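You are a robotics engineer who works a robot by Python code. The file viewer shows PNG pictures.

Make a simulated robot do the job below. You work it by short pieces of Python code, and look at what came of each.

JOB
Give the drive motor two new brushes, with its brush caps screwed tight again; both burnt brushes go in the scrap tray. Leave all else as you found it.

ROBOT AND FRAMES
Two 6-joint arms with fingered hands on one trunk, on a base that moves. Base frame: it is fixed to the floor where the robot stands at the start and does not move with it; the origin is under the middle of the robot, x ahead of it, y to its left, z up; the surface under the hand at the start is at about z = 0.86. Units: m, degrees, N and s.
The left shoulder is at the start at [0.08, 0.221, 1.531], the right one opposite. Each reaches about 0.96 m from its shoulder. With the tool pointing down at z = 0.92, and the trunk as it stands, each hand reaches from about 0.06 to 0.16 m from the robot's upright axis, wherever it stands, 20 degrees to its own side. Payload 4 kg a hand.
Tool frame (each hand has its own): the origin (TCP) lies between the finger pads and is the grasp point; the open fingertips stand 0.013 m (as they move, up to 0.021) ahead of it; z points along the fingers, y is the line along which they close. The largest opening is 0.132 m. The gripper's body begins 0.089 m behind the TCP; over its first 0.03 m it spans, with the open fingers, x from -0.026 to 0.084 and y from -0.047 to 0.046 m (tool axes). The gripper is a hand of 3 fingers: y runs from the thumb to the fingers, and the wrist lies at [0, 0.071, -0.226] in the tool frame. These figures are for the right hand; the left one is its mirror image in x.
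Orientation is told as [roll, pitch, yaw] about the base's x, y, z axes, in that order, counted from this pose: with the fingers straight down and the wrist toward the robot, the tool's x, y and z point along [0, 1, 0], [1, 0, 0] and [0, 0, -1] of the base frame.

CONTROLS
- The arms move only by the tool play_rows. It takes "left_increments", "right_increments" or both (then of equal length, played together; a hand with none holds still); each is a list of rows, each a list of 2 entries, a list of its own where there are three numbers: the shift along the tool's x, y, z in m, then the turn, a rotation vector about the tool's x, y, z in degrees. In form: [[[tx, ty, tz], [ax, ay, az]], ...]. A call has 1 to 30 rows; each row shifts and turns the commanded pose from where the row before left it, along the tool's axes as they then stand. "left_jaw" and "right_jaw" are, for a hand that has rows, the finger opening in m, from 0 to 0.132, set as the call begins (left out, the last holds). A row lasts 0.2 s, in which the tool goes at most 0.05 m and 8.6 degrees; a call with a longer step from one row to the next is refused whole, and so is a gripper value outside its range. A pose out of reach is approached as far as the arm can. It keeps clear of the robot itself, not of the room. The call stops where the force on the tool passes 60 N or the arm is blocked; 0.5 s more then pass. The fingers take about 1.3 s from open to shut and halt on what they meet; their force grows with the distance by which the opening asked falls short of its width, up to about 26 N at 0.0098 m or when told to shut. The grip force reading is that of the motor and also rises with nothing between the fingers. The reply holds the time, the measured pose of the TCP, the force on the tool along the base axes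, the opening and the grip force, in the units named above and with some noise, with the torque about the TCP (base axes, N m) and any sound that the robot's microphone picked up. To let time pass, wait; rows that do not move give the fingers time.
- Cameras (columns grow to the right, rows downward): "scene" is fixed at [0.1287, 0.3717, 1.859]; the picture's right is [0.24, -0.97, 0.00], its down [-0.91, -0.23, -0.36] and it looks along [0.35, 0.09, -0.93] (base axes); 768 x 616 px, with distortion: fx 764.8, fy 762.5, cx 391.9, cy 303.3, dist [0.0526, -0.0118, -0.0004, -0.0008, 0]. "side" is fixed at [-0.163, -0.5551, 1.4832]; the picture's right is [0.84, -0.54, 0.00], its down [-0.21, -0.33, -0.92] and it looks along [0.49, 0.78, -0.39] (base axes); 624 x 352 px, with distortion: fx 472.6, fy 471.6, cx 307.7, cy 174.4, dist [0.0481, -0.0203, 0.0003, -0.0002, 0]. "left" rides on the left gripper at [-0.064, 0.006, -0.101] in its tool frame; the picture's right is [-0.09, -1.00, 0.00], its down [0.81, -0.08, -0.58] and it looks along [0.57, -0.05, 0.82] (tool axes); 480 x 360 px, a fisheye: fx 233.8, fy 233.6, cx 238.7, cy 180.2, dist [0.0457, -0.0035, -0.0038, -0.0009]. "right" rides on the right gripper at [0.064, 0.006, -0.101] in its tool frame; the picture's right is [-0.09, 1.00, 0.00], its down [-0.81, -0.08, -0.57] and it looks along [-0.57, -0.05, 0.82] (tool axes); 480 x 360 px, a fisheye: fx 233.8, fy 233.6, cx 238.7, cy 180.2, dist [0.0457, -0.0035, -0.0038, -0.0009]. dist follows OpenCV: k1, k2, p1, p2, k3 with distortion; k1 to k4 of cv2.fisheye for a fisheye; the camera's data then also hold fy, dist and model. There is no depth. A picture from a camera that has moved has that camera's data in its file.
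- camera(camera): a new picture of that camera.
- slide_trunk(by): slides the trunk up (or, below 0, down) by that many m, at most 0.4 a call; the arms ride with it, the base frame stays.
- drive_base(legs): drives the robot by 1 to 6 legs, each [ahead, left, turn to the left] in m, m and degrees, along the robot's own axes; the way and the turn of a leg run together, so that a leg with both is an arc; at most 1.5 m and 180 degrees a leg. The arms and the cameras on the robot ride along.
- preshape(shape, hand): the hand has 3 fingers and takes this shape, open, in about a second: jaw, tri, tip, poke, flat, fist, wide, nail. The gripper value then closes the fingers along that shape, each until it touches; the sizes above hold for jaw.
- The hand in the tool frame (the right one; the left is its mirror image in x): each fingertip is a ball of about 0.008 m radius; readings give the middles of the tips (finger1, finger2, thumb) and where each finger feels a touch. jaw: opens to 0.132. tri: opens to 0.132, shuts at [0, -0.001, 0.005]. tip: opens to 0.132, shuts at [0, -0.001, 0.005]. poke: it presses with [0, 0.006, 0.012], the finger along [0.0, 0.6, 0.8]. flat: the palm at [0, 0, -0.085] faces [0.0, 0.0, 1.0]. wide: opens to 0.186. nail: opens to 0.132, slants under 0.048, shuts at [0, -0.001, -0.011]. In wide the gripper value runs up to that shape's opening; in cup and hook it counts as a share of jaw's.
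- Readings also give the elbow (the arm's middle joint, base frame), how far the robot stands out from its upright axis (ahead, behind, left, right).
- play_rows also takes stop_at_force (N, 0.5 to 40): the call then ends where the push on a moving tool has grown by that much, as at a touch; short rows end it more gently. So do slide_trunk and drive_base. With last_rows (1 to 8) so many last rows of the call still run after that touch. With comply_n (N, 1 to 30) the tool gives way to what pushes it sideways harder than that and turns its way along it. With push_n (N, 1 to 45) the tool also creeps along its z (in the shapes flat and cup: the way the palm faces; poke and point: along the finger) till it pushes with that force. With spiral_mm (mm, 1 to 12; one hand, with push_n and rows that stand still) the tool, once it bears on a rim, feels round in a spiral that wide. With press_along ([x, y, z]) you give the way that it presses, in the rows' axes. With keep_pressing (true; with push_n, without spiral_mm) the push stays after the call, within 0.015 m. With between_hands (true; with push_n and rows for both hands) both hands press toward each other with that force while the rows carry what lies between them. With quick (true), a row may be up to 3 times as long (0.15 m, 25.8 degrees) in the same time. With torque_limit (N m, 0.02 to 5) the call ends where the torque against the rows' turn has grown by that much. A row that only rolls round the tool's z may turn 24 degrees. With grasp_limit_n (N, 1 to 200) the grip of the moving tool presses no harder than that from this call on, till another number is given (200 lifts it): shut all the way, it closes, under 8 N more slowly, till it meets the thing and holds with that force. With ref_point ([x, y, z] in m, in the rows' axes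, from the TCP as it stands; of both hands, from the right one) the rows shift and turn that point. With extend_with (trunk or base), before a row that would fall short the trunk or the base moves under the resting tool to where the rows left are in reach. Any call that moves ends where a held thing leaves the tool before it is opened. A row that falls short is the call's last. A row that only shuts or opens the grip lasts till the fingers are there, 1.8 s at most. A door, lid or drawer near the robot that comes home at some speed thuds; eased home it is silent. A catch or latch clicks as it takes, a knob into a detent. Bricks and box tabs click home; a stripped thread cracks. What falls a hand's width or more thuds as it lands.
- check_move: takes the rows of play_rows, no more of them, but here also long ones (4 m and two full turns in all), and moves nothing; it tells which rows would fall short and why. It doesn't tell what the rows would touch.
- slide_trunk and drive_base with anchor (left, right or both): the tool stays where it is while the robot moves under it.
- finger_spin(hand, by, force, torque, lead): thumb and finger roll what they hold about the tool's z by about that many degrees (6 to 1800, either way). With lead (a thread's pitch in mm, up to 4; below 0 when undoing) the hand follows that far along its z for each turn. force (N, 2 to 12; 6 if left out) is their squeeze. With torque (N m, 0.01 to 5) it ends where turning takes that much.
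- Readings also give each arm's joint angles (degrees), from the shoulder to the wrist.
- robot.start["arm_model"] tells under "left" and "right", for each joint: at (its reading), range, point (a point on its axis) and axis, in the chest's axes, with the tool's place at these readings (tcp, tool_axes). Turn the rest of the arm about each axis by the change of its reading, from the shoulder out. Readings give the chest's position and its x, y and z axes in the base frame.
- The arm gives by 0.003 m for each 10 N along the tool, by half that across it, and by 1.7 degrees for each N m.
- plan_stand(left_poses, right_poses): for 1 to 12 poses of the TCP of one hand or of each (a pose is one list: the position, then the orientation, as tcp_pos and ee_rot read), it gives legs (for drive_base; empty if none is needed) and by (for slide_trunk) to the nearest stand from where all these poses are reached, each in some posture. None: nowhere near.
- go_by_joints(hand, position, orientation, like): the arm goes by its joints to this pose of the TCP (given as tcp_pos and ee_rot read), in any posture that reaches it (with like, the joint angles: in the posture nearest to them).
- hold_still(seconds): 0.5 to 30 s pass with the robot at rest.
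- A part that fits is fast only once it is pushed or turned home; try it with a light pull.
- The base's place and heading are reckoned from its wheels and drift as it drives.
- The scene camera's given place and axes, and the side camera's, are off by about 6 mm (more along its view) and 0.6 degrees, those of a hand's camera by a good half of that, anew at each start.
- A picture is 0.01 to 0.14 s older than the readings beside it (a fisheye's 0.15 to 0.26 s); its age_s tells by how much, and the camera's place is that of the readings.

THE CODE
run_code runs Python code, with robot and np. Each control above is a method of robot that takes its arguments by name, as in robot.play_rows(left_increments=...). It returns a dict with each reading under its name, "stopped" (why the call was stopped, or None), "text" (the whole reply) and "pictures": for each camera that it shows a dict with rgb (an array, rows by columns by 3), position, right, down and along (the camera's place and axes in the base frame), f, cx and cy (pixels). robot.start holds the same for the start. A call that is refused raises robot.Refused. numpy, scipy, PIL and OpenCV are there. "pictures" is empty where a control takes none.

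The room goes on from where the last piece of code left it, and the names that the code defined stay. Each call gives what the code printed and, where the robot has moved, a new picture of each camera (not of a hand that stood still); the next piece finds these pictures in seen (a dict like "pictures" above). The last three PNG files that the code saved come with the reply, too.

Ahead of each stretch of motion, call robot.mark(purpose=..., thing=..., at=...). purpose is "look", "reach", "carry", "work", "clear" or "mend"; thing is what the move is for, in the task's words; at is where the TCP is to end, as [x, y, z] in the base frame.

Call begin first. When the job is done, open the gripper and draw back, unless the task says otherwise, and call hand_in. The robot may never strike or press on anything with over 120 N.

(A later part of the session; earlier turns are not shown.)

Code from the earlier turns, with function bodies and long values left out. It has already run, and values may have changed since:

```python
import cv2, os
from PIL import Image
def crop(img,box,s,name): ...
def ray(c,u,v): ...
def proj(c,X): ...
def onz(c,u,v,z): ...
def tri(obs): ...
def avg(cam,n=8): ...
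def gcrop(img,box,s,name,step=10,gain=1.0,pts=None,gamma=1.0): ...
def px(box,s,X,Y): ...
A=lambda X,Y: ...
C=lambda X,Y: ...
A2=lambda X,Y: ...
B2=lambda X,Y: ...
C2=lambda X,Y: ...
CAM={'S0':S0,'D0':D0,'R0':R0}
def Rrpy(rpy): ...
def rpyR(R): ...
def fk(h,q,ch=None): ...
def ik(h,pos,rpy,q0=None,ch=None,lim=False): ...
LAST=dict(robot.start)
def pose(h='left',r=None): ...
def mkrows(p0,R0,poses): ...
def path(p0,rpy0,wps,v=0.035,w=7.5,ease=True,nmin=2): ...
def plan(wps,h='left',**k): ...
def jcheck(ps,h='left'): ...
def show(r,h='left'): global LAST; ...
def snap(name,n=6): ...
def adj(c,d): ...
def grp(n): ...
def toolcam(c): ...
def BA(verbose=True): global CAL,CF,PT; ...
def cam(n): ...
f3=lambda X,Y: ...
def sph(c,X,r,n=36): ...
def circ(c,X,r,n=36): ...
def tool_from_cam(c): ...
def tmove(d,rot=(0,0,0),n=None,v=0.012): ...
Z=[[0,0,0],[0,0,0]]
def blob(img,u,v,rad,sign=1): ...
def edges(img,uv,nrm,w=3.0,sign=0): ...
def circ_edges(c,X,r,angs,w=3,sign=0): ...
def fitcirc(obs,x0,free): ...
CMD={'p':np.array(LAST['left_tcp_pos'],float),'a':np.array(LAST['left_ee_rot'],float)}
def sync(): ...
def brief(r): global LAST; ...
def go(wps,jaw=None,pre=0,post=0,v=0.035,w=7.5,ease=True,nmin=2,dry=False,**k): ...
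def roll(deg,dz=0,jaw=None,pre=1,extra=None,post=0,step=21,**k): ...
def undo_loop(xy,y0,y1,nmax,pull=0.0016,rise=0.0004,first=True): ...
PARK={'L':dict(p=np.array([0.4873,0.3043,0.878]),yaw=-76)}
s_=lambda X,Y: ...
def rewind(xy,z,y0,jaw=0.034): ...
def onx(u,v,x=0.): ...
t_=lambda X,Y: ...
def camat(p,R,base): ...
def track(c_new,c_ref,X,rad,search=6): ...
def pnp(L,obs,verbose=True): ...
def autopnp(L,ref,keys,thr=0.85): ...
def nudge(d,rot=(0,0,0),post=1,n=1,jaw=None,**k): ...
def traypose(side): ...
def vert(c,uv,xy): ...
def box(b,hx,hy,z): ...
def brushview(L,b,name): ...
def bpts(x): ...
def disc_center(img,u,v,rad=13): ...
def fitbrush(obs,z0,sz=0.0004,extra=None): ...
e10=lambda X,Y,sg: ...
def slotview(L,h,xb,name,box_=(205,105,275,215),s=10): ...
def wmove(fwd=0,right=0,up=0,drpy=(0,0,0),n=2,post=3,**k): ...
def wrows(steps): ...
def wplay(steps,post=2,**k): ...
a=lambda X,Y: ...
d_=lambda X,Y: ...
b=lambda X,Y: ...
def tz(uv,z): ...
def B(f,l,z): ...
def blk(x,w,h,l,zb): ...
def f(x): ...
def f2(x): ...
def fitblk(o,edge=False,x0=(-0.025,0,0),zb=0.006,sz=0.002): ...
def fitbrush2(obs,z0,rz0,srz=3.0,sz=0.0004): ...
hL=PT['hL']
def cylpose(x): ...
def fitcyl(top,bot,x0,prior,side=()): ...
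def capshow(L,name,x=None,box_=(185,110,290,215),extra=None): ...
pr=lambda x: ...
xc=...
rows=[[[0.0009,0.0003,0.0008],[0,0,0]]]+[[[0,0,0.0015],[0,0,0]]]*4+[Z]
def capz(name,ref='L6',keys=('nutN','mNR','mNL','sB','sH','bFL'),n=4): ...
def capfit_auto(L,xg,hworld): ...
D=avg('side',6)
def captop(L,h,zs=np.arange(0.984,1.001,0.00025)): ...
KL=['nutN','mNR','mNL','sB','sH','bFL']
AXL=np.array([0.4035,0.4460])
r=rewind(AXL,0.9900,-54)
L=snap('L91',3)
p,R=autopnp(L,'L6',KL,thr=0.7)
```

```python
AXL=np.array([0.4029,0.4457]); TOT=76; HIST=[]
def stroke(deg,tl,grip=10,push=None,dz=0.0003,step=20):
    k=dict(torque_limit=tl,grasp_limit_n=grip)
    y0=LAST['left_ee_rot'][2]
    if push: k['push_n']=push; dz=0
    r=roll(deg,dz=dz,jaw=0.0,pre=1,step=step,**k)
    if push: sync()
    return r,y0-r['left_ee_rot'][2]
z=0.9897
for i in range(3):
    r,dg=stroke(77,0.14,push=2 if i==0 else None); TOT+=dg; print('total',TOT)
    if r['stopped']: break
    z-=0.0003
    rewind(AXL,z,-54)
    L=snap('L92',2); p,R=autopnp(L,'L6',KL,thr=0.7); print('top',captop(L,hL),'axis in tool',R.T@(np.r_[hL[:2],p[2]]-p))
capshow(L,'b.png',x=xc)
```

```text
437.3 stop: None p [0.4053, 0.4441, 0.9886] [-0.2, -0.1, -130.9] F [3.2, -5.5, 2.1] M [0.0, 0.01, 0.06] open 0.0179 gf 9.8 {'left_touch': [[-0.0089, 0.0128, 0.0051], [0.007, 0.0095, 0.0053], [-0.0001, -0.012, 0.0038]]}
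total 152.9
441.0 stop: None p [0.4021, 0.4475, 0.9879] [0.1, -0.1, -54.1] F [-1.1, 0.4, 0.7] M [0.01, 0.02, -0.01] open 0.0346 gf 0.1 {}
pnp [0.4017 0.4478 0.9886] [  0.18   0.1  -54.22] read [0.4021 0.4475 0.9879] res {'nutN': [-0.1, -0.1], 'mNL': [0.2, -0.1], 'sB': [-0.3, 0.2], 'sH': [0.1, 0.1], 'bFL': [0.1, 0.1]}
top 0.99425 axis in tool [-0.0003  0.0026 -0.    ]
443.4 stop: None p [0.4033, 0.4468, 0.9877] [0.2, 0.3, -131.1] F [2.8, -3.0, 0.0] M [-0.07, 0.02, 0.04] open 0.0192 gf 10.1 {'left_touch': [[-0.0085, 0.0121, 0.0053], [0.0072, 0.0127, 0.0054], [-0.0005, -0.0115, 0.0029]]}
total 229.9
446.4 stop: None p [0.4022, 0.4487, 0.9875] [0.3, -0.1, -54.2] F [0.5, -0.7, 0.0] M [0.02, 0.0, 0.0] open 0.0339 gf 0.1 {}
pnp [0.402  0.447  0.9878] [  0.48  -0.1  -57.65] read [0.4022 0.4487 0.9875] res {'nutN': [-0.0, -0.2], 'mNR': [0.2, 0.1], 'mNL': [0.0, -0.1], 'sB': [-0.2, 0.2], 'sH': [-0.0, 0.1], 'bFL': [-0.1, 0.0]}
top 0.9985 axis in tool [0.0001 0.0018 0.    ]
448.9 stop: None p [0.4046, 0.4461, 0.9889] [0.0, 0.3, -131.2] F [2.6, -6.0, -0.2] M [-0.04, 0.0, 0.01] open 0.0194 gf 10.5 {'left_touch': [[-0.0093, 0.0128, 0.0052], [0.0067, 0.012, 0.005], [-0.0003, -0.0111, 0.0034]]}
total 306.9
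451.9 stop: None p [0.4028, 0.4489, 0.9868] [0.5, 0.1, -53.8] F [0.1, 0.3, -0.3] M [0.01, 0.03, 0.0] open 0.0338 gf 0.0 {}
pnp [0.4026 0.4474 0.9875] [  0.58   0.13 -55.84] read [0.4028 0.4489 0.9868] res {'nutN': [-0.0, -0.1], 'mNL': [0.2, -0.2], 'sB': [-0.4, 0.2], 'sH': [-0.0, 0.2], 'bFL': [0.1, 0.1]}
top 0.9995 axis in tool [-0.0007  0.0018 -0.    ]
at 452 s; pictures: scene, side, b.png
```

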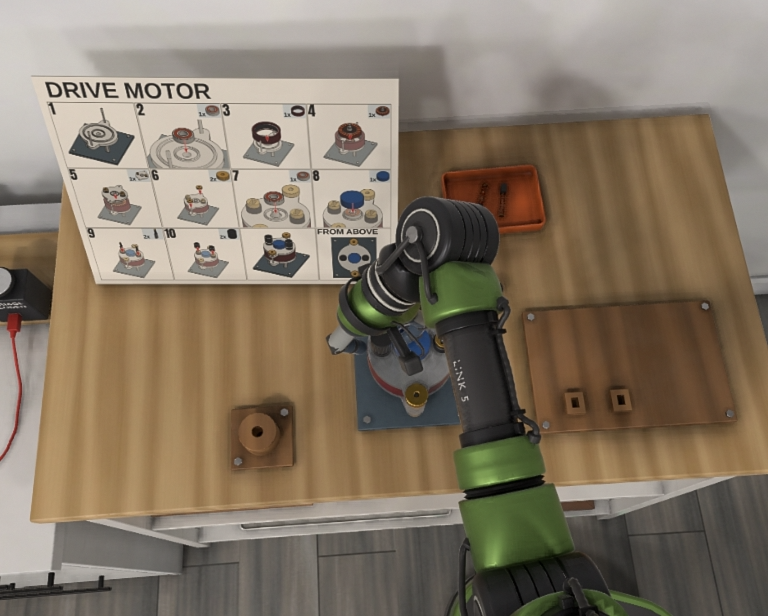

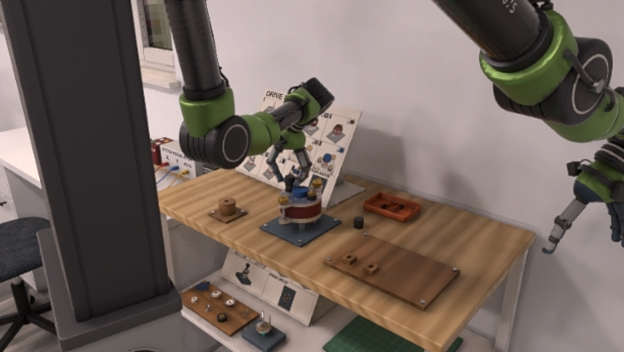

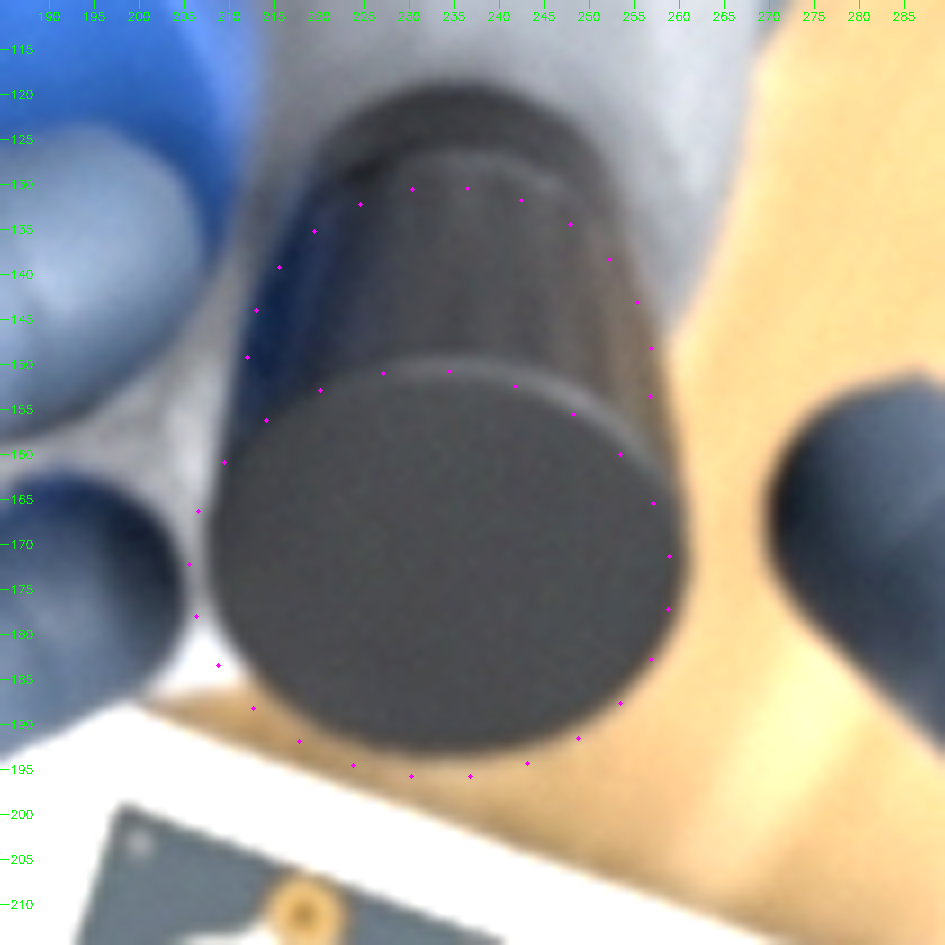

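```python
def captop(L,h,zs=np.arange(0.986,0.998,0.0001)):
    from scipy.ndimage import map_coordinates as mc
    c=L['cam']; g=np.log(cv2.GaussianBlur(L['rgb'].astype(np.float32).mean(2),(0,0),0.6)+5); best=[]
    R=L['R']; t=np.radians(np.linspace(-45,45,21)); dirs=np.outer(np.cos(t),R[:,0])+np.outer(np.sin(t),R[:,1]); dirs[:,2]=0
    for z in zs:
        a=proj(c,np.r_[h[:2],z]+0.0126*dirs); b=proj(c,np.r_[h[:2],z]+0.0134*dirs)
        best.append(np.median(mc(g,[b[:,1],b[:,0]],order=1)-mc(g,[a[:,1],a[:,0]],order=1)))
    return round(float(zs[int(np.argmax(best))]),5)
for k in ['L6','L7','L9','L89','L91','L92']: print(k,captop(CAM[k],hL))
def stroke(deg,tl,grip=10,ref=(0,0,0),dz=0.0003,step=20):
    y0=LAST['left_ee_rot'][2]; R0=Rrpy(CMD['a']); ref=np.array(ref,float)
    r=roll(deg,dz=dz,jaw=0.0,pre=1,step=step,torque_limit=tl,grasp_limit_n=grip,ref_point=ref.tolist())
    if not r['stopped']: CMD['p']=CMD['p']+R0@ref-Rrpy(CMD['a'])@ref
    return r,y0-r['left_ee_rot'][2]
for i in range(4):
    r,dg=stroke(77,0.14,ref=(-0.0017,0.001,0)); TOT+=dg; print('total',TOT)
    if r['stopped']: break
    z=max(z-0.0002,0.9882)
    rewind(AXL,z,-54)
    L=snap('L93',2); p,R=autopnp(L,'L6',KL,thr=0.7); print('top',captop(L,hL),'axis in tool',R.T@(np.r_[hL[:2],p[2]]-p))
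capshow(L,'b.png',x=xc)
```

```text
L6 0.9927
L7 0.9941
L9 0.9957
L89 0.9947
L91 0.9944
L92 0.9937
454.3 stop: None p [0.4052, 0.4453, 0.9872] [-0.1, 0.2, -131.1] F [2.0, -0.2, 0.5] M [-0.03, 0.0, 0.01] open 0.0198 gf 10.0 {'left_touch': [[-0.008, 0.0126, 0.0057], [0.0065, 0.0127, 0.0052], [-0.0008, -0.0112, 0.0027]]}
total 384.2
456.9 stop: None p [0.4037, 0.4479, 0.9862] [0.3, -0.1, -53.8] F [-0.4, 0.3, 0.3] M [0.02, 0.02, -0.03] open 0.0344 gf 0.2 {}
pnp [0.4025 0.447  0.9862] [  0.54  -0.02 -57.47] read [0.4037 0.4479 0.9862] res {'nutN': [-0.0, -0.2], 'mNR': [0.2, 0.0], 'mNL': [-0.0, -0.1], 'sB': [-0.2, 0.3], 'sH': [0.0, 0.1], 'bFL': [0.0, 0.1]}
top 0.9932 axis in tool [-0.0004  0.0016 -0.    ]
459.2 stop: None p [0.4043, 0.4447, 0.9869] [-0.2, 0.3, -131.1] F [1.5, -0.9, 1.2] M [-0.01, 0.01, 0.05] open 0.0184 gf 10.0 {'left_touch': [[-0.0089, 0.0127, 0.0049], [0.0065, 0.01, 0.0055], [-0.001, -0.0117, 0.0046]]}
total 461.5
461.9 stop: None p [0.403, 0.4491, 0.9876] [0.2, 0.0, -54.0] F [0.6, -0.3, 0.4] M [-0.03, 0.02, 0.05] open 0.0347 gf 0.0 {}
pnp [0.4024 0.4476 0.987 ] [  0.45  -0.04 -56.12] read [0.403  0.4491 0.9876] res {'nutN': [-0.0, -0.3], 'mNL': [0.1, 0.1], 'sB': [-0.3, 0.1], 'sH': [-0.1, 0.1], 'bFL': [0.1, 0.1]}
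top 0.9928 axis in tool [-0.0007  0.0021 -0.    ]
463.9 stop: None p [0.4044, 0.4457, 0.9869] [0.0, 0.1, -131.1] F [2.0, -0.6, 0.3] M [-0.02, -0.01, 0.01] open 0.0186 gf 9.4 {'left_touch': [[-0.0086, 0.0136, 0.0051], [0.0071, 0.0117, 0.0045], [0.0003, -0.0105, 0.0039]]}
total 538.6
466.4 stop: None p [0.4019, 0.4473, 0.9866] [0.2, 0.1, -54.1] F [0.0, 0.9, 0.1] M [0.01, -0.01, 0.0] open 0.0335 gf 0.0 {}
pnp [0.4022 0.447  0.9863] [  0.48   0.06 -55.59] read [0.4019 0.4473 0.9866] res {'nutN': [0.0, -0.3], 'mNL': [0.1, -0.1], 'sB': [-0.5, 0.4], 'sH': [-0.0, 0.1], 'bFL': [0.1, 0.2]}
top 0.9927 axis in tool [-0.0002  0.0017 -0.    ]
468.4 stop: None p [0.4043, 0.4462, 0.9853] [0.1, 0.2, -130.8] F [1.3, 2.3, -0.6] M [-0.01, 0.0, 0.01] open 0.0194 gf 10.0 {'left_touch': [[-0.0089, 0.0134, 0.0054], [0.0065, 0.0125, 0.0054], [-0.0003, -0.0108, 0.0042]]}
total 615.3000000000001
471.1 stop: None p [0.4038, 0.4474, 0.9853] [0.3, 0.0, -54.2] F [0.2, 0.4, -0.4] M [-0.01, -0.02, -0.01] open 0.034 gf 0.0 {}
pnp [0.4027 0.447  0.9858] [  0.57   0.1  -55.91] read [0.4038 0.4474 0.9853] res {'nutN': [0.0, -0.3], 'mNL': [0.1, -0.0], 'sB': [-0.5, 0.5], 'sH': [0.1, 0.0], 'bFL': [0.1, 0.1]}
top 0.992 axis in tool [-0.0005  0.0014 -0.    ]
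at 471 s; pictures: scene, side, b.png
```

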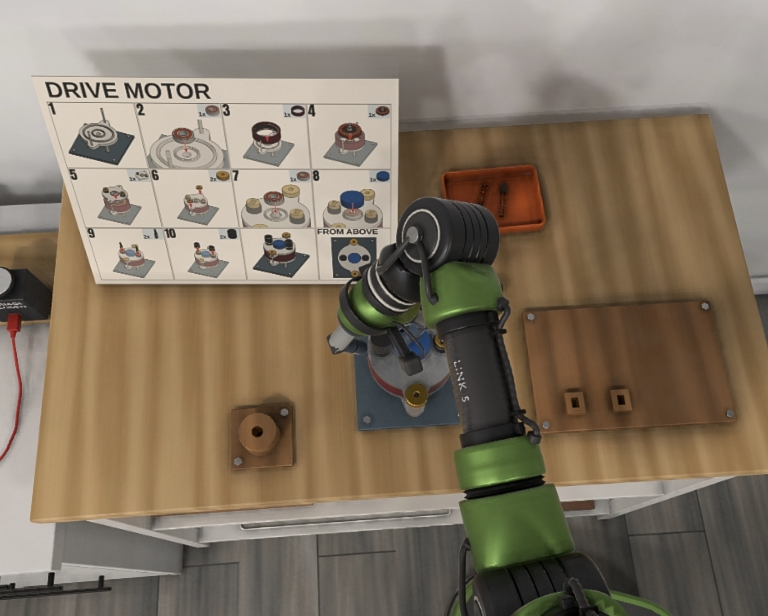

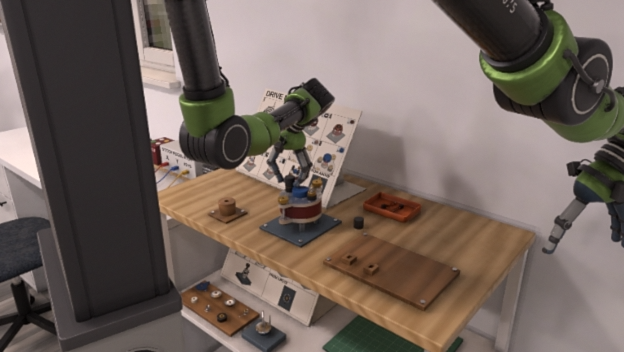

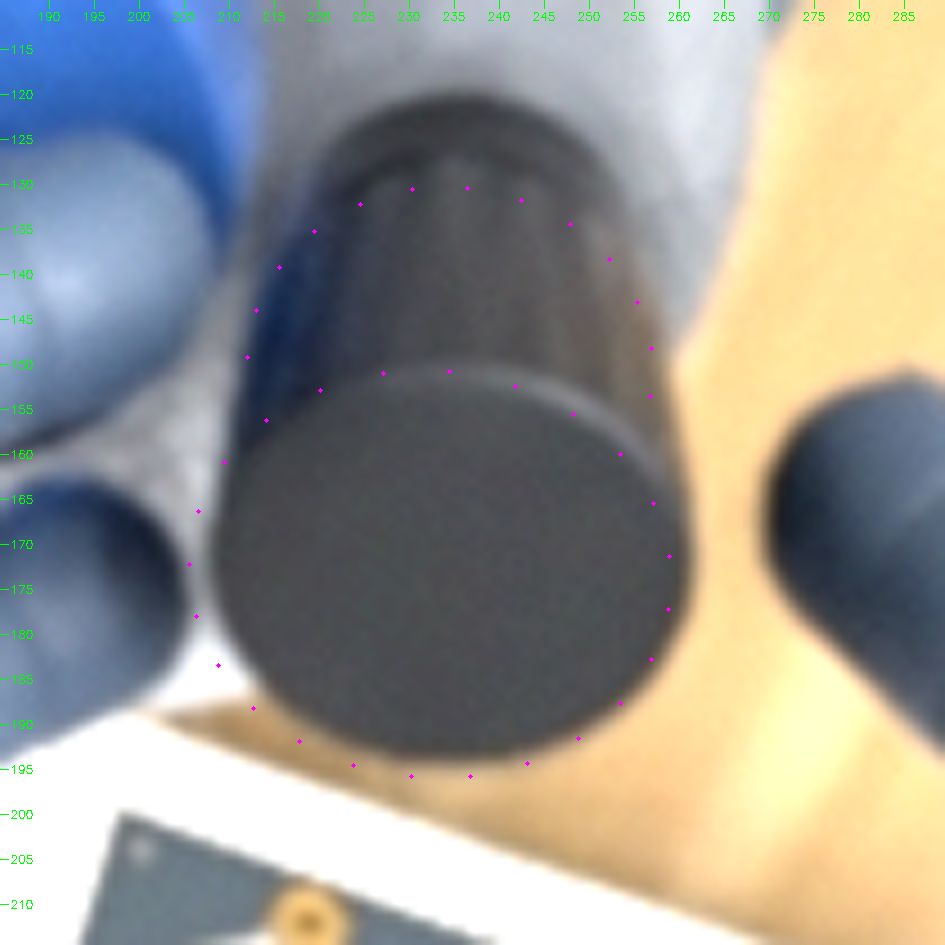

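```python
z=0.9895
for i in range(6):
    r,dg=stroke(77,0.14,ref=(-0.0017,0.001,0),grip=12); TOT+=dg; print('total',TOT)
    if r['stopped'] or r['left_moment'][2]>0.09: break
    rewind(AXL,z,-54)
    L=snap('L94',2); p,R=autopnp(L,'L6',KL,thr=0.7); print('top',captop(L,hL),'axis in tool',R.T@(np.r_[hL[:2],p[2]]-p))
L=snap('L95',4); capshow(L,'b.png',x=xc)
D=avg('side',6); gcrop(D['rgb'],(270,160,330,210),12,'a.png',gain=1.8,step=5)
```

```text
473.1 stop: None p [0.4044, 0.4458, 0.9849] [0.0, 0.3, -131.3] F [2.4, -0.7, -1.2] M [0.0, 0.02, -0.02] open 0.019 gf 12.0 {'left_touch': [[-0.0089, 0.0138, 0.0056], [0.0069, 0.0125, 0.0051], [0.0002, -0.0116, 0.0044]]}
total 692.4000000000001
475.9 stop: None p [0.4014, 0.4496, 0.9892] [0.2, -0.1, -53.9] F [0.0, -0.1, -0.5] M [-0.01, 0.01, 0.01] open 0.0342 gf 0.1 {}
pnp [0.4019 0.4482 0.9882] [  0.38  -0.05 -54.55] read [0.4014 0.4496 0.9892] res {'nutN': [-0.0, -0.2], 'mNL': [0.2, 0.0], 'sB': [-0.4, 0.2], 'sH': [-0.0, 0.1], 'bFL': [0.1, 0.0]}
top 0.9918 axis in tool [-0.0007  0.0029 -0.    ]
477.9 stop: None p [0.406, 0.4473, 0.9869] [-0.2, 0.2, -131.3] F [3.8, -0.7, 0.5] M [0.01, 0.05, 0.03] open 0.0189 gf 11.6 {'left_touch': [[-0.0079, 0.0144, 0.0047], [0.0078, 0.0104, 0.0048], [-0.0004, -0.0103, 0.0042]]}
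total 769.8000000000001
480.4 stop: None p [0.4019, 0.4484, 0.9878] [0.2, 0.0, -53.9] F [0.0, -0.5, 0.9] M [0.03, -0.04, -0.01] open 0.0332 gf 0.0 {}
pnp [0.4025 0.4477 0.9872] [  0.41   0.2  -55.47] read [0.4019 0.4484 0.9878] res {'nutN': [-0.0, -0.2], 'mNL': [0.2, -0.1], 'sB': [-0.4, 0.3], 'sH': [-0.0, 0.1], 'bFL': [0.2, 0.1]}
top 0.9918 axis in tool [-0.0008  0.0021 -0.    ]
482.4 stop: None p [0.4045, 0.4459, 0.9862] [-0.3, 0.3, -131.1] F [2.7, -0.2, 0.8] M [-0.02, 0.0, 0.01] open 0.0186 gf 11.9 {'left_touch': [[-0.0081, 0.0131, 0.005], [0.008, 0.0109, 0.0055], [-0.0014, -0.0108, 0.0037]]}
total 847.0
485.1 stop: None p [0.402, 0.4477, 0.9878] [0.2, -0.1, -53.9] F [-0.3, 0.3, -0.2] M [0.01, 0.0, 0.02] open 0.0337 gf 0.0 {}
pnp [0.4017 0.4467 0.9873] [  0.48  -0.04 -55.77] read [0.402  0.4477 0.9878] res {'nutN': [0.0, -0.3], 'mNL': [-0.0, 0.2], 'sB': [-0.3, 0.2], 'sH': [0.0, 0.0], 'bFL': [0.1, 0.0]}
top 0.9915 axis in tool [0.0004 0.0017 0.    ]
487.5 stop: stopped in row 5 (left hand): the torque grew by the amount asked; the commanded pose is now the measured one p [0.4038, 0.4458, 0.9869] [-0.1, 0.2, -130.8] F [1.2, 0.5, -0.7] M [-0.04, -0.03, 0.16] open 0.0175 gf 12.5 {'left_touch': [[-0.0092, 0.0132, 0.0042], [0.0071, 0.0116, 0.0053], [-0.0001, -0.0109, 0.0035]], 'stopped in row 5 (left hand)': 'the torque grew by the amount asked; the commanded pose is now the measured one'}
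total 923.9
at 488 s; pictures: scene, left, side, b.png, a.png
```

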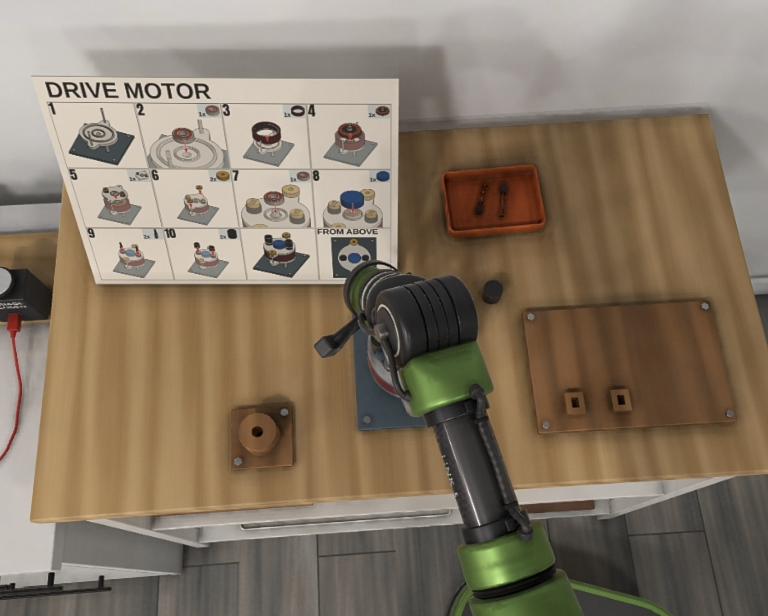

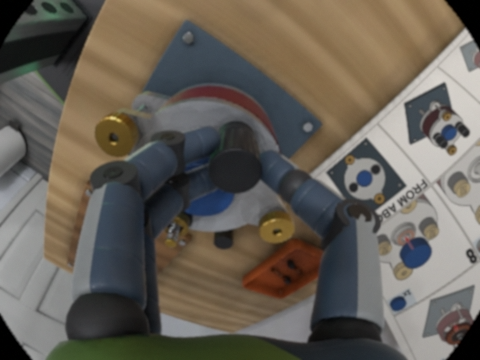

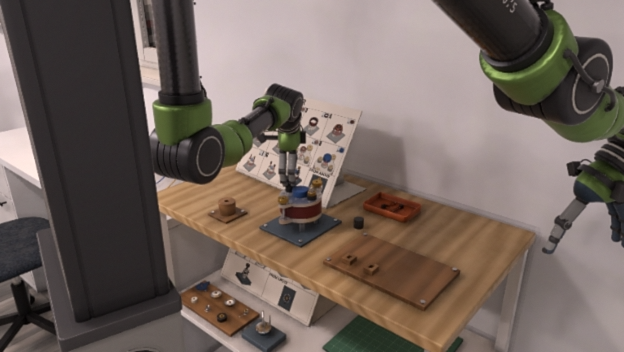

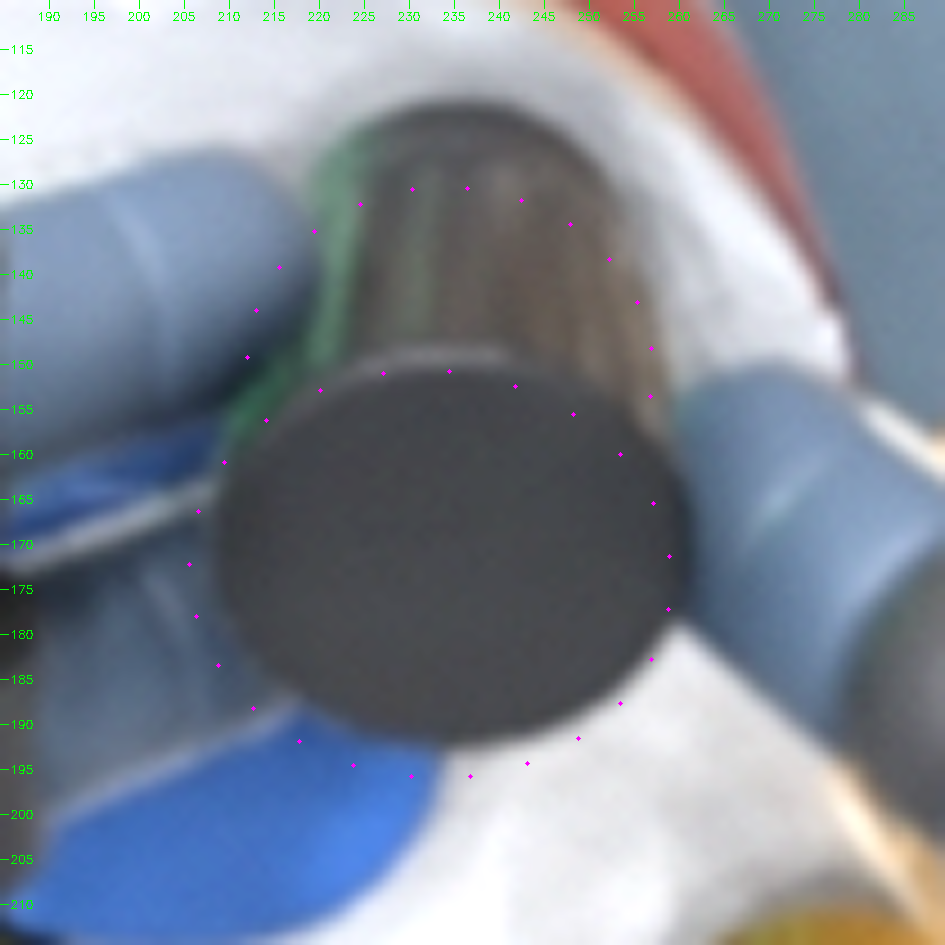

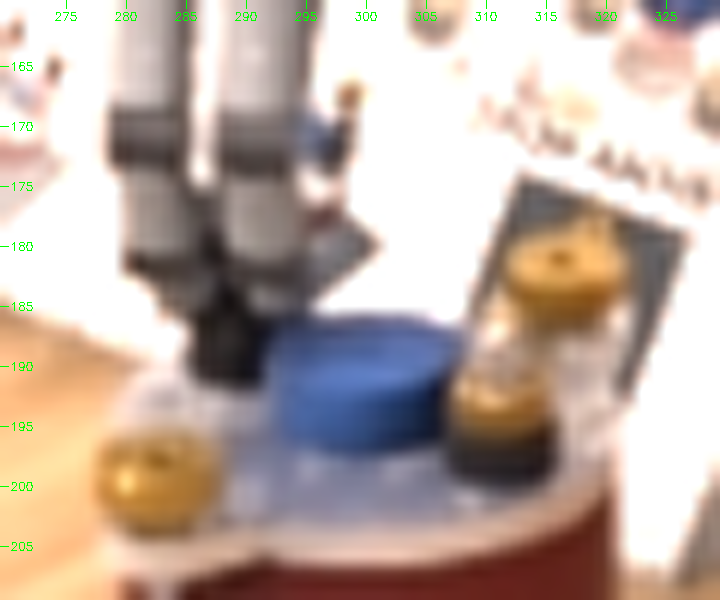

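```python
print([robot.camera(camera='side').get('left_moment') for _ in range(1)])
pnow=CMD['p'].copy()
rewind(pnow[:2]+[-0.0002,0.0003],pnow[2]+0.0003,-103,jaw=0.031)
r=brief(robot.play_rows(left_increments=[Z]+[[[0,0,0],[0,0,3.0]]]*8,left_jaw=0.0,grasp_limit_n=14,torque_limit=0.2,ref_point=[0,0.001,0]))
if r['stopped']: sync()
else: CMD['a']=CMD['a']+[0,0,-24]
print(r['left_fingertips'])
```

```text
[None]
489.7 stop: None p [0.4039, 0.4458, 0.9874] [-0.1, 0.3, -103.1] F [1.1, -0.4, -0.7] M [0.01, 0.02, 0.0] open 0.03 gf 0.0 {}
493.5 stop: None p [0.4046, 0.4456, 0.9876] [-0.2, -0.1, -127.0] F [2.0, -2.1, -0.4] M [0.02, 0.02, 0.18] open 0.0166 gf 14.3 {'left_touch': [[-0.0081, 0.0139, 0.006], [0.0076, 0.0092, 0.0039], [-0.001, -0.0112, 0.0044]]}
[[-0.0123, 0.0184, 0.0067], [0.0125, 0.0144, 0.0038], [0.0002, -0.0173, 0.0044]]
at 494 s; pictures: scene, left, side
```

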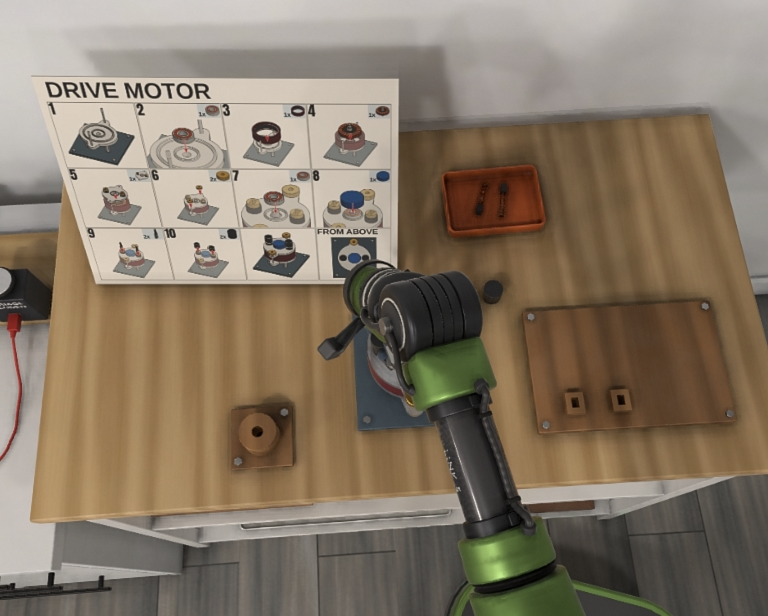

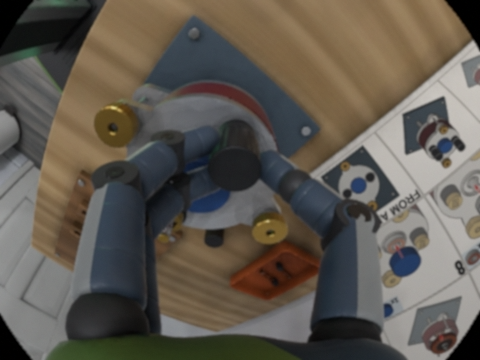

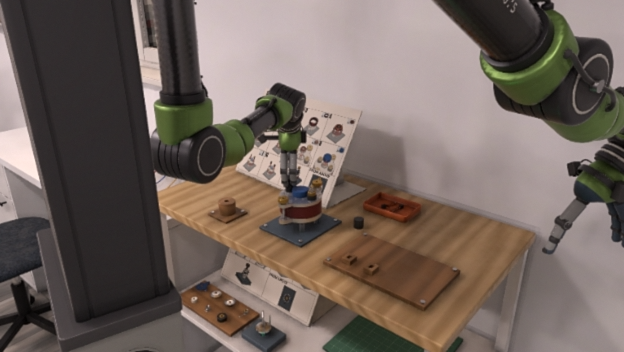

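```python
r=brief(robot.play_rows(left_increments=[Z],left_jaw=0.0,grasp_limit_n=20))
r=brief(robot.play_rows(left_increments=[[[0,0,0],[0,0,2.0]]]*2,torque_limit=0.07,ref_point=[0,0.001,0]))
if r['stopped']: sync()
else: CMD['a']=CMD['a']+[0,0,-4]
print(r['left_fingertips'])
```

```text
494.0 stop: None p [0.4047, 0.4456, 0.9875] [-0.2, -0.1, -127.0] F [1.6, -2.8, -0.4] M [-0.05, 0.03, 0.15] open 0.0165 gf 19.9 {'left_mean force': [2.34, -1.86, 0.1], 'left_touch': [[-0.0079, 0.0141, 0.006], [0.0082, 0.0101, 0.0046], [-0.0008, -0.0118, 0.0039]]}
495.2 stop: stopped in row 2 (left hand): the torque grew by the amount asked; the commanded pose is now the measured one p [0.4049, 0.4443, 0.9867] [-0.3, 0.0, -130.1] F [2.1, -2.2, -1.0] M [-0.05, 0.02, 0.18] open 0.0165 gf 20.0 {'left_touch': [[-0.0089, 0.0128, 0.0065], [0.0087, 0.0104, 0.0048], [-0.0012, -0.0112, 0.0038]], 'stopped in row 2 (left hand)': 'the torque grew by the amount asked; the commanded pose is now the measured one'}
[[-0.0123, 0.0184, 0.0067], [0.0118, 0.0138, 0.0031], [0.0002, -0.0173, 0.0044]]
at 495 s; pictures: scene, left, side
```

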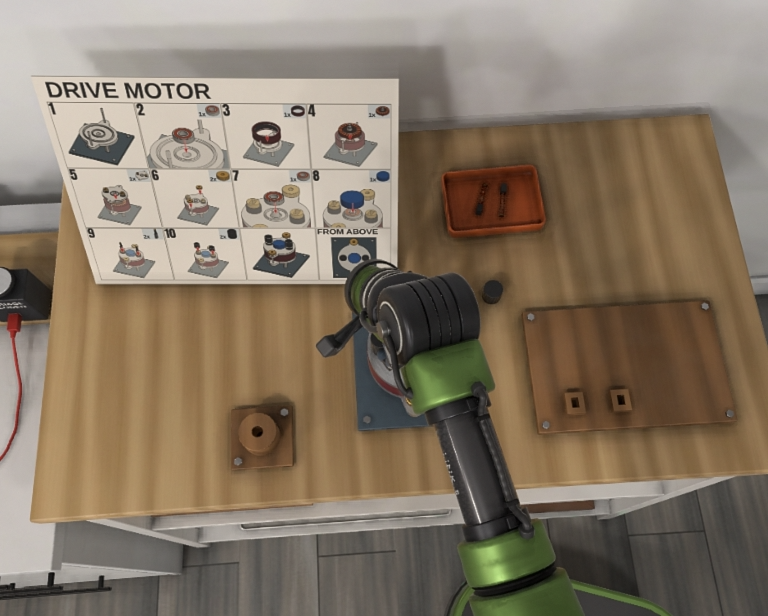

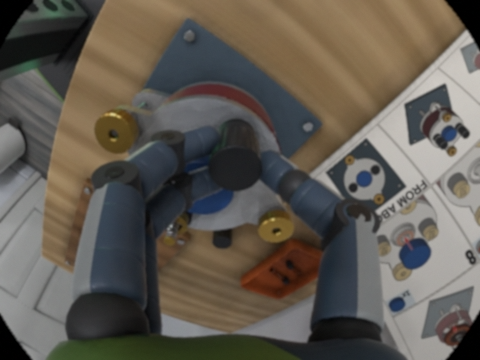

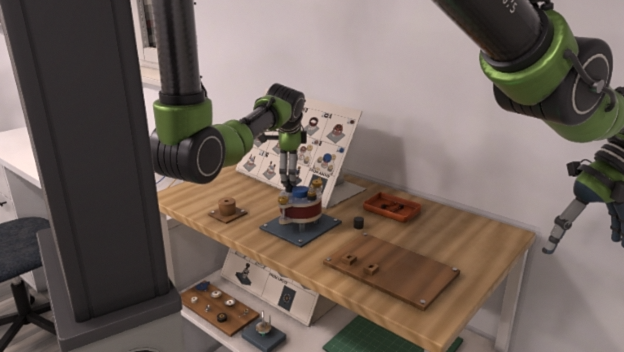

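```python
L=snap('L96',16)
from scipy.ndimage import map_coordinates as mc
def unwrap(L,h,z0=0.968,z1=0.9895,a0=90,a1=230):
    c=L['cam']; A=np.radians(np.arange(a0,a1,0.25)); Zs=np.linspace(z1,z0,120)
    X=np.stack([h[0]+0.013*np.cos(A)[None,:]+0*Zs[:,None],h[1]+0.013*np.sin(A)[None,:]+0*Zs[:,None],Zs[:,None]+0*A[None,:]],-1).reshape(-1,3)
    uv=proj(c,X); g=L['rgb'].astype(np.float32)
    return np.stack([mc(g[...,i],[uv[:,1],uv[:,0]],order=3).reshape(len(Zs),len(A)) for i in range(3)],-1)
ims=[];prof=[]
for k in ['L95','L96','L90']:
    Lk=CAM[k]; autopnp(Lk,'L6',['nutN','mNL','nutF','mFL'],thr=0.5)
    u=unwrap(Lk,hL,a0=80,a1=200); ims.append(np.clip((u-10)*5,0,255).astype(np.uint8))
Image.fromarray(cv2.resize(np.vstack(ims),None,fx=2,fy=2)).save('a.png')
a=[cv2.resize(np.clip((CAM[k]['rgb'][115:165,205:265].astype(np.float32)-10)*5,0,255).astype(np.uint8),None,fx=9,fy=9,interpolation=cv2.INTER_CUBIC) for k in ['L95','L96']]
Image.fromarray(np.hstack(a)).save('b.png')
```

```text
pnp [0.4042 0.4458 0.9863] [  -0.14    0.26 -131.  ] read [0.4038 0.4458 0.9869] res {'nutN': [0.3, -0.1], 'mNL': [-0.1, -0.2], 'nutF': [-0.2, 0.3]}
pnp [0.4054 0.445  0.9866] [  -0.34    0.08 -130.36] read [0.4049 0.4443 0.9867] res {'nutN': [0.3, -0.1], 'mNL': [-0.1, -0.2], 'nutF': [-0.2, 0.3]}
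pnp [0.4037 0.4472 0.9889] [   0.49   -0.59 -129.  ] read [0.4032 0.4478 0.9894] res {'nutN': [0.2, 0.1], 'mNL': [-0.6, -0.1], 'nutF': [0.1, -0.0]}
at 495 s; pictures: a.png, b.png
```

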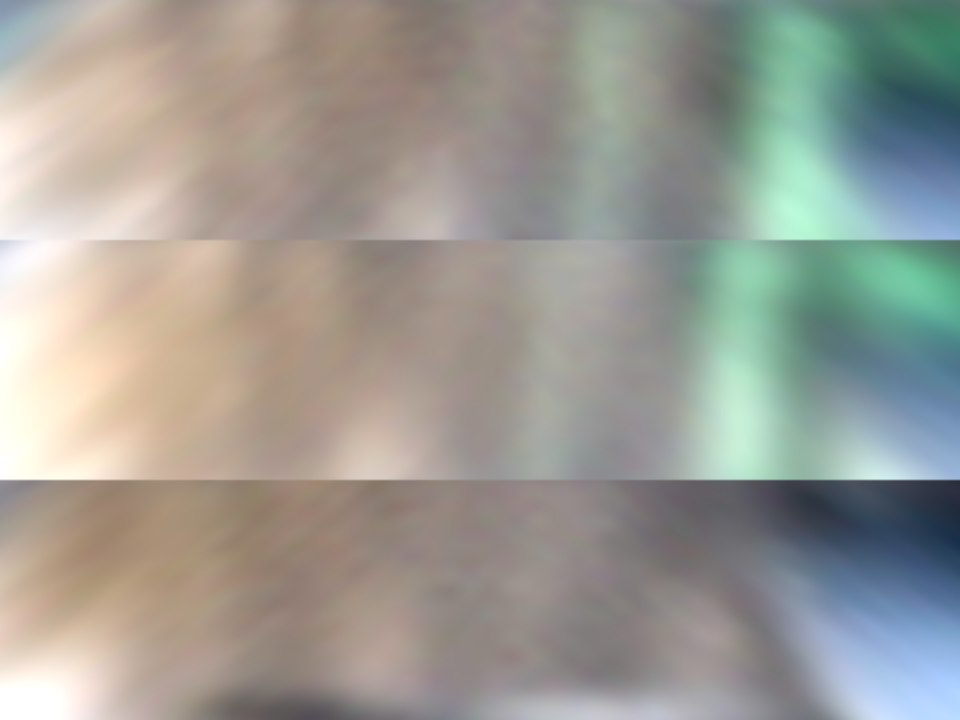

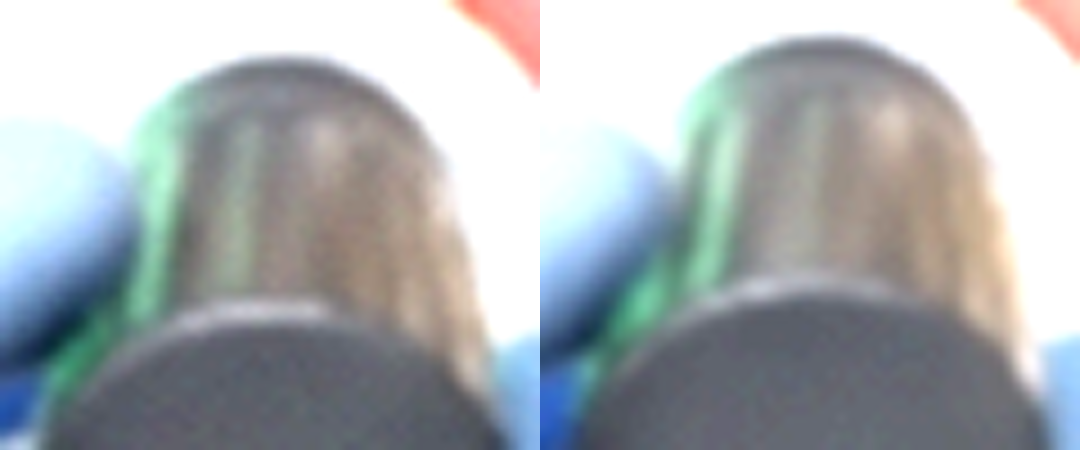

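```python
pk=PARK['R']['p'].copy(); ak=[0,0,PARK['R']['yaw']]
WP=[(CMD['p']+[0,0,0.028],[0,0,-127]),([0.470,0.385,1.020],[0,0,-103]),([0.525,0.335,0.995],[0,0,-85]),([pk[0]-0.001,pk[1]+0.001,0.945],ak),([pk[0],pk[1],0.902],ak)]
ps=path(CMD['p'],CMD['a'],[(np.array(p,float),np.array(a,float)) for p,a in WP],v=0.03); jcheck(ps)
ck=robot.check_move(left_increments=mkrows(CMD['p'],Rrpy(CMD['a']),ps))['text']; print(len(ps),ck)
if 'every row is in reach' in ck:
    robot.mark(purpose='clear',thing='brush cap',at=[float(v) for v in CMD['p']+[0,0,0.028]])
    r=brief(robot.play_rows(left_increments=[Z],left_jaw=0.033))
    robot.mark(purpose='reach',thing='brush cap',at=[float(v) for v in pk])
    r=go(WP,v=0.03,post=3)
    L=snap('L97',6); gcrop(L['rgb'],(180,95,300,215),8,'b.png',gain=2.4,step=5)
```

```text
[0.4049 0.4443 0.9999] [  -0.    0. -129.] [  31.4   -8.     0.   108.2  -14.1  -62.6 -158.4] 0.0
[0.4052 0.4441 1.0152] [   0.    0. -126.] [  30.9   -7.6    0.   110.4  -15.8  -65.9 -155.5] 0.0
[0.418  0.4324 1.018 ] [   0.    0. -120.] [  26.9   -6.1    0.   109.4  -22.   -69.6 -145.4] 0.0
[0.4424 0.4101 1.0195] [   0.    0. -112.] [  20.7   -3.1    0.   106.6  -29.2  -75.9 -132.3] 0.0
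[0.4674 0.3874 1.02  ] [   0.    0. -104.] [  15.2    0.7    0.   102.6  -34.5  -82.6 -120.9] 0.0
[0.4896 0.3671 1.0165] [  0.   0. -97.] [  11.1    4.4    0.    97.6  -37.8  -88.2 -111.2] 0.0
[0.5121 0.3466 1.0059] [  0.   0. -90.] [   7.6    8.5    0.    90.8  -39.7  -92.6 -101.5] 0.0
[0.5274 0.3329 0.9915] [  0.   0. -84.] [  5.6  11.6   0.   84.3 -40.2 -94.8 -93.5] 0.0
[0.5376 0.3241 0.9644] [  0.   0. -79.] [  4.5  14.4   0.   76.1 -39.9 -94.4 -85.5] 0.0
[0.5409 0.3212 0.9346] [  0.   0. -78.] [  4.1  16.    0.   68.9 -39.6 -91.1 -80.6] 0.0
[0.5414 0.3207 0.9125] [  0.   0. -78.] [  4.   17.    0.   63.6 -39.6 -87.9 -77.9] 0.0
[0.5415 0.3206 0.902 ] [  0.   0. -78.] [  4.   17.6   0.   60.9 -39.6 -86.2 -76.5] 0.0
12 every row is in reach
left fingertips at the last pose, as now bent (base frame): [[0.533, 0.301, 0.897], [0.555, 0.31, 0.899], [0.537, 0.338, 0.899]]
496.3 stop: None p [0.4047, 0.4445, 0.9869] [-0.2, 0.1, -130.4] F [-0.1, 0.4, 0.0] M [-0.01, -0.01, 0.0] open 0.0331 gf 0.1 {'left_mean force': [0.95, -0.82, -0.08]}
500.3 stop: None p [0.5412, 0.3226, 0.9023] [0.2, -0.1, -78.3] F [0.5, -0.7, -0.2] M [0.05, 0.01, -0.01] open 0.0332 gf 0.1 {'left_mean force': [0.13, -0.04, 0.0]}
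at 500 s; pictures: scene, left, side, b.png
```

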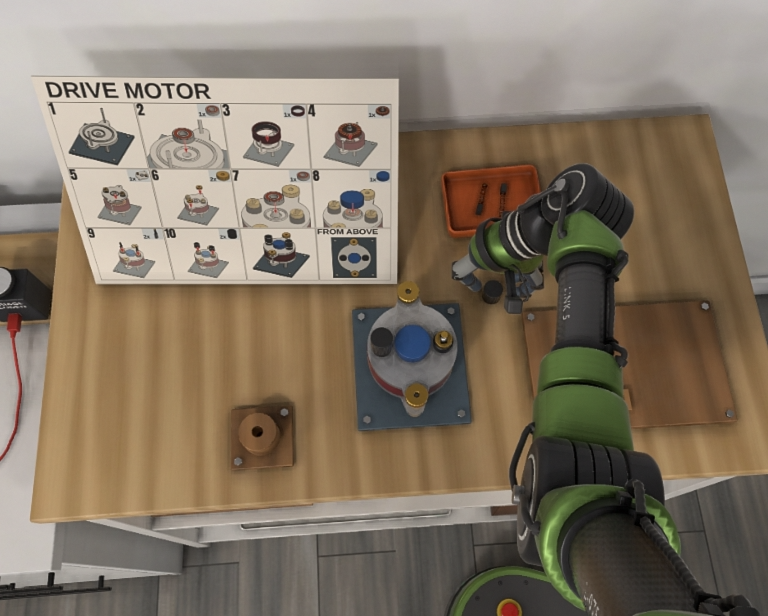

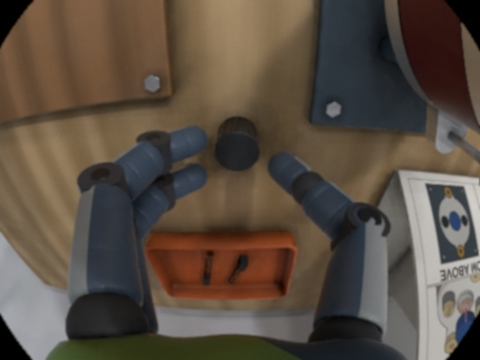

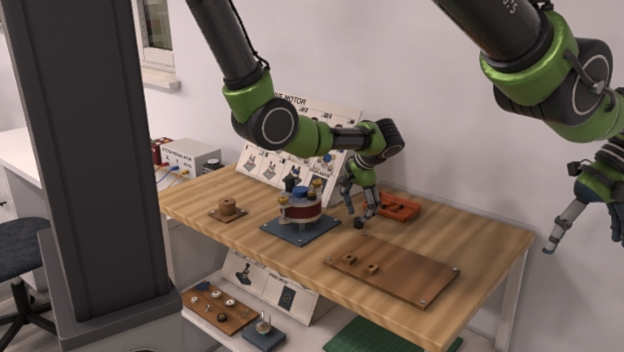

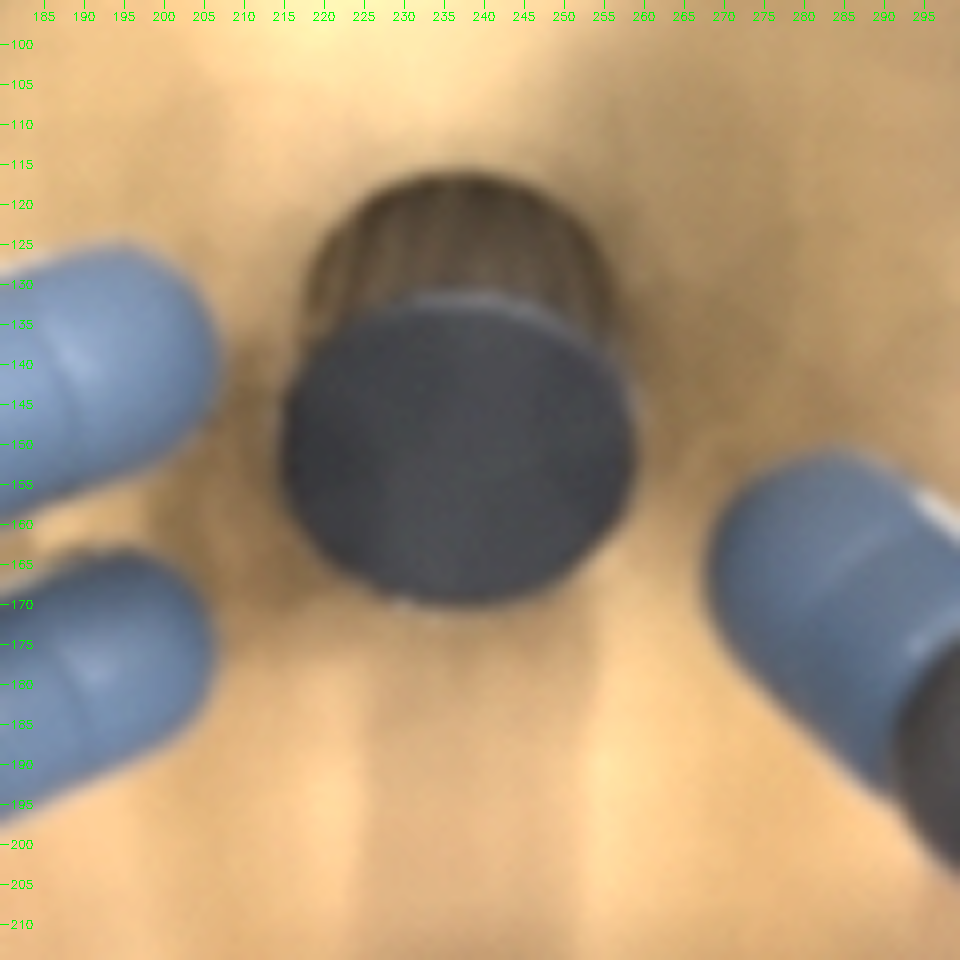

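```python
xc2=fitcyl([(214.3,151),(236.5,170.7),(259,151.5),(236.5,130.7),(220.5,163.7),(252.5,164.7),(221.5,136),(252,136.7)],[(237,115.7),(225,119.7),(249,120),(218.5,128),(255.5,129)],[0.0,0,0.018,0,0,0.013,0.025],lambda x:[(x[5]-0.0131)/0.00012,(x[6]-0.0257)/0.0004,x[3]/0.4,x[4]/0.4])
dz=xc2[2]+0.0055
tg=CMD['p']+Rrpy(CMD['a'])@np.array([0.7*(xc2[0]-0.0002),0.7*(xc2[1]-0.0012),0]); tg[2]=0.8797; print(tg,dz)
r=go([(tg,ak)],v=0.009,post=1)
r=brief(robot.play_rows(left_increments=[Z]*2,left_jaw=0.0,grasp_limit_n=9)); print(r['left_fingertips'])
L=snap('L98',4); capshow(L,'b.png',x=xc)
```

```text
top [ 0.82  0.7  19.03] tilt [-0.05  0.12] r,h [13.1  25.66] sd [0.61 0.12 1.18 0.31 0.33 0.12 0.37] res [-0.   0.9  0.1  0.6 -1.1  0.1  0.2 -0.5  0.4 -0.2 -0.5  0.3 -0.1  0.  -0.1 -0.1  0.3]
[0.5419 0.321  0.8797] 0.024531667667448014
501.7 stop: None p [0.5408, 0.3215, 0.8807] [0.1, -0.1, -78.3] F [0.7, -1.2, 0.1] M [-0.03, 0.01, -0.01] open 0.0332 gf 0.0 {}
502.7 stop: None p [0.5407, 0.3214, 0.8807] [0.2, -0.1, -78.3] F [-0.9, 0.7, -0.2] M [-0.04, 0.02, 0.02] open 0.0207 gf 6.4 {'left_mean force': [-0.05, -0.14, 0.0], 'left_touch': [[-0.007, 0.0136, 0.0049], [0.0075, 0.0134, 0.0045], [0.0012, -0.0102, 0.0042]]}
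[[-0.0122, 0.0182, 0.0045], [0.0123, 0.019, 0.0052], [0.0006, -0.0175, 0.0043]]
at 503 s; pictures: scene, left, side, b.png
```

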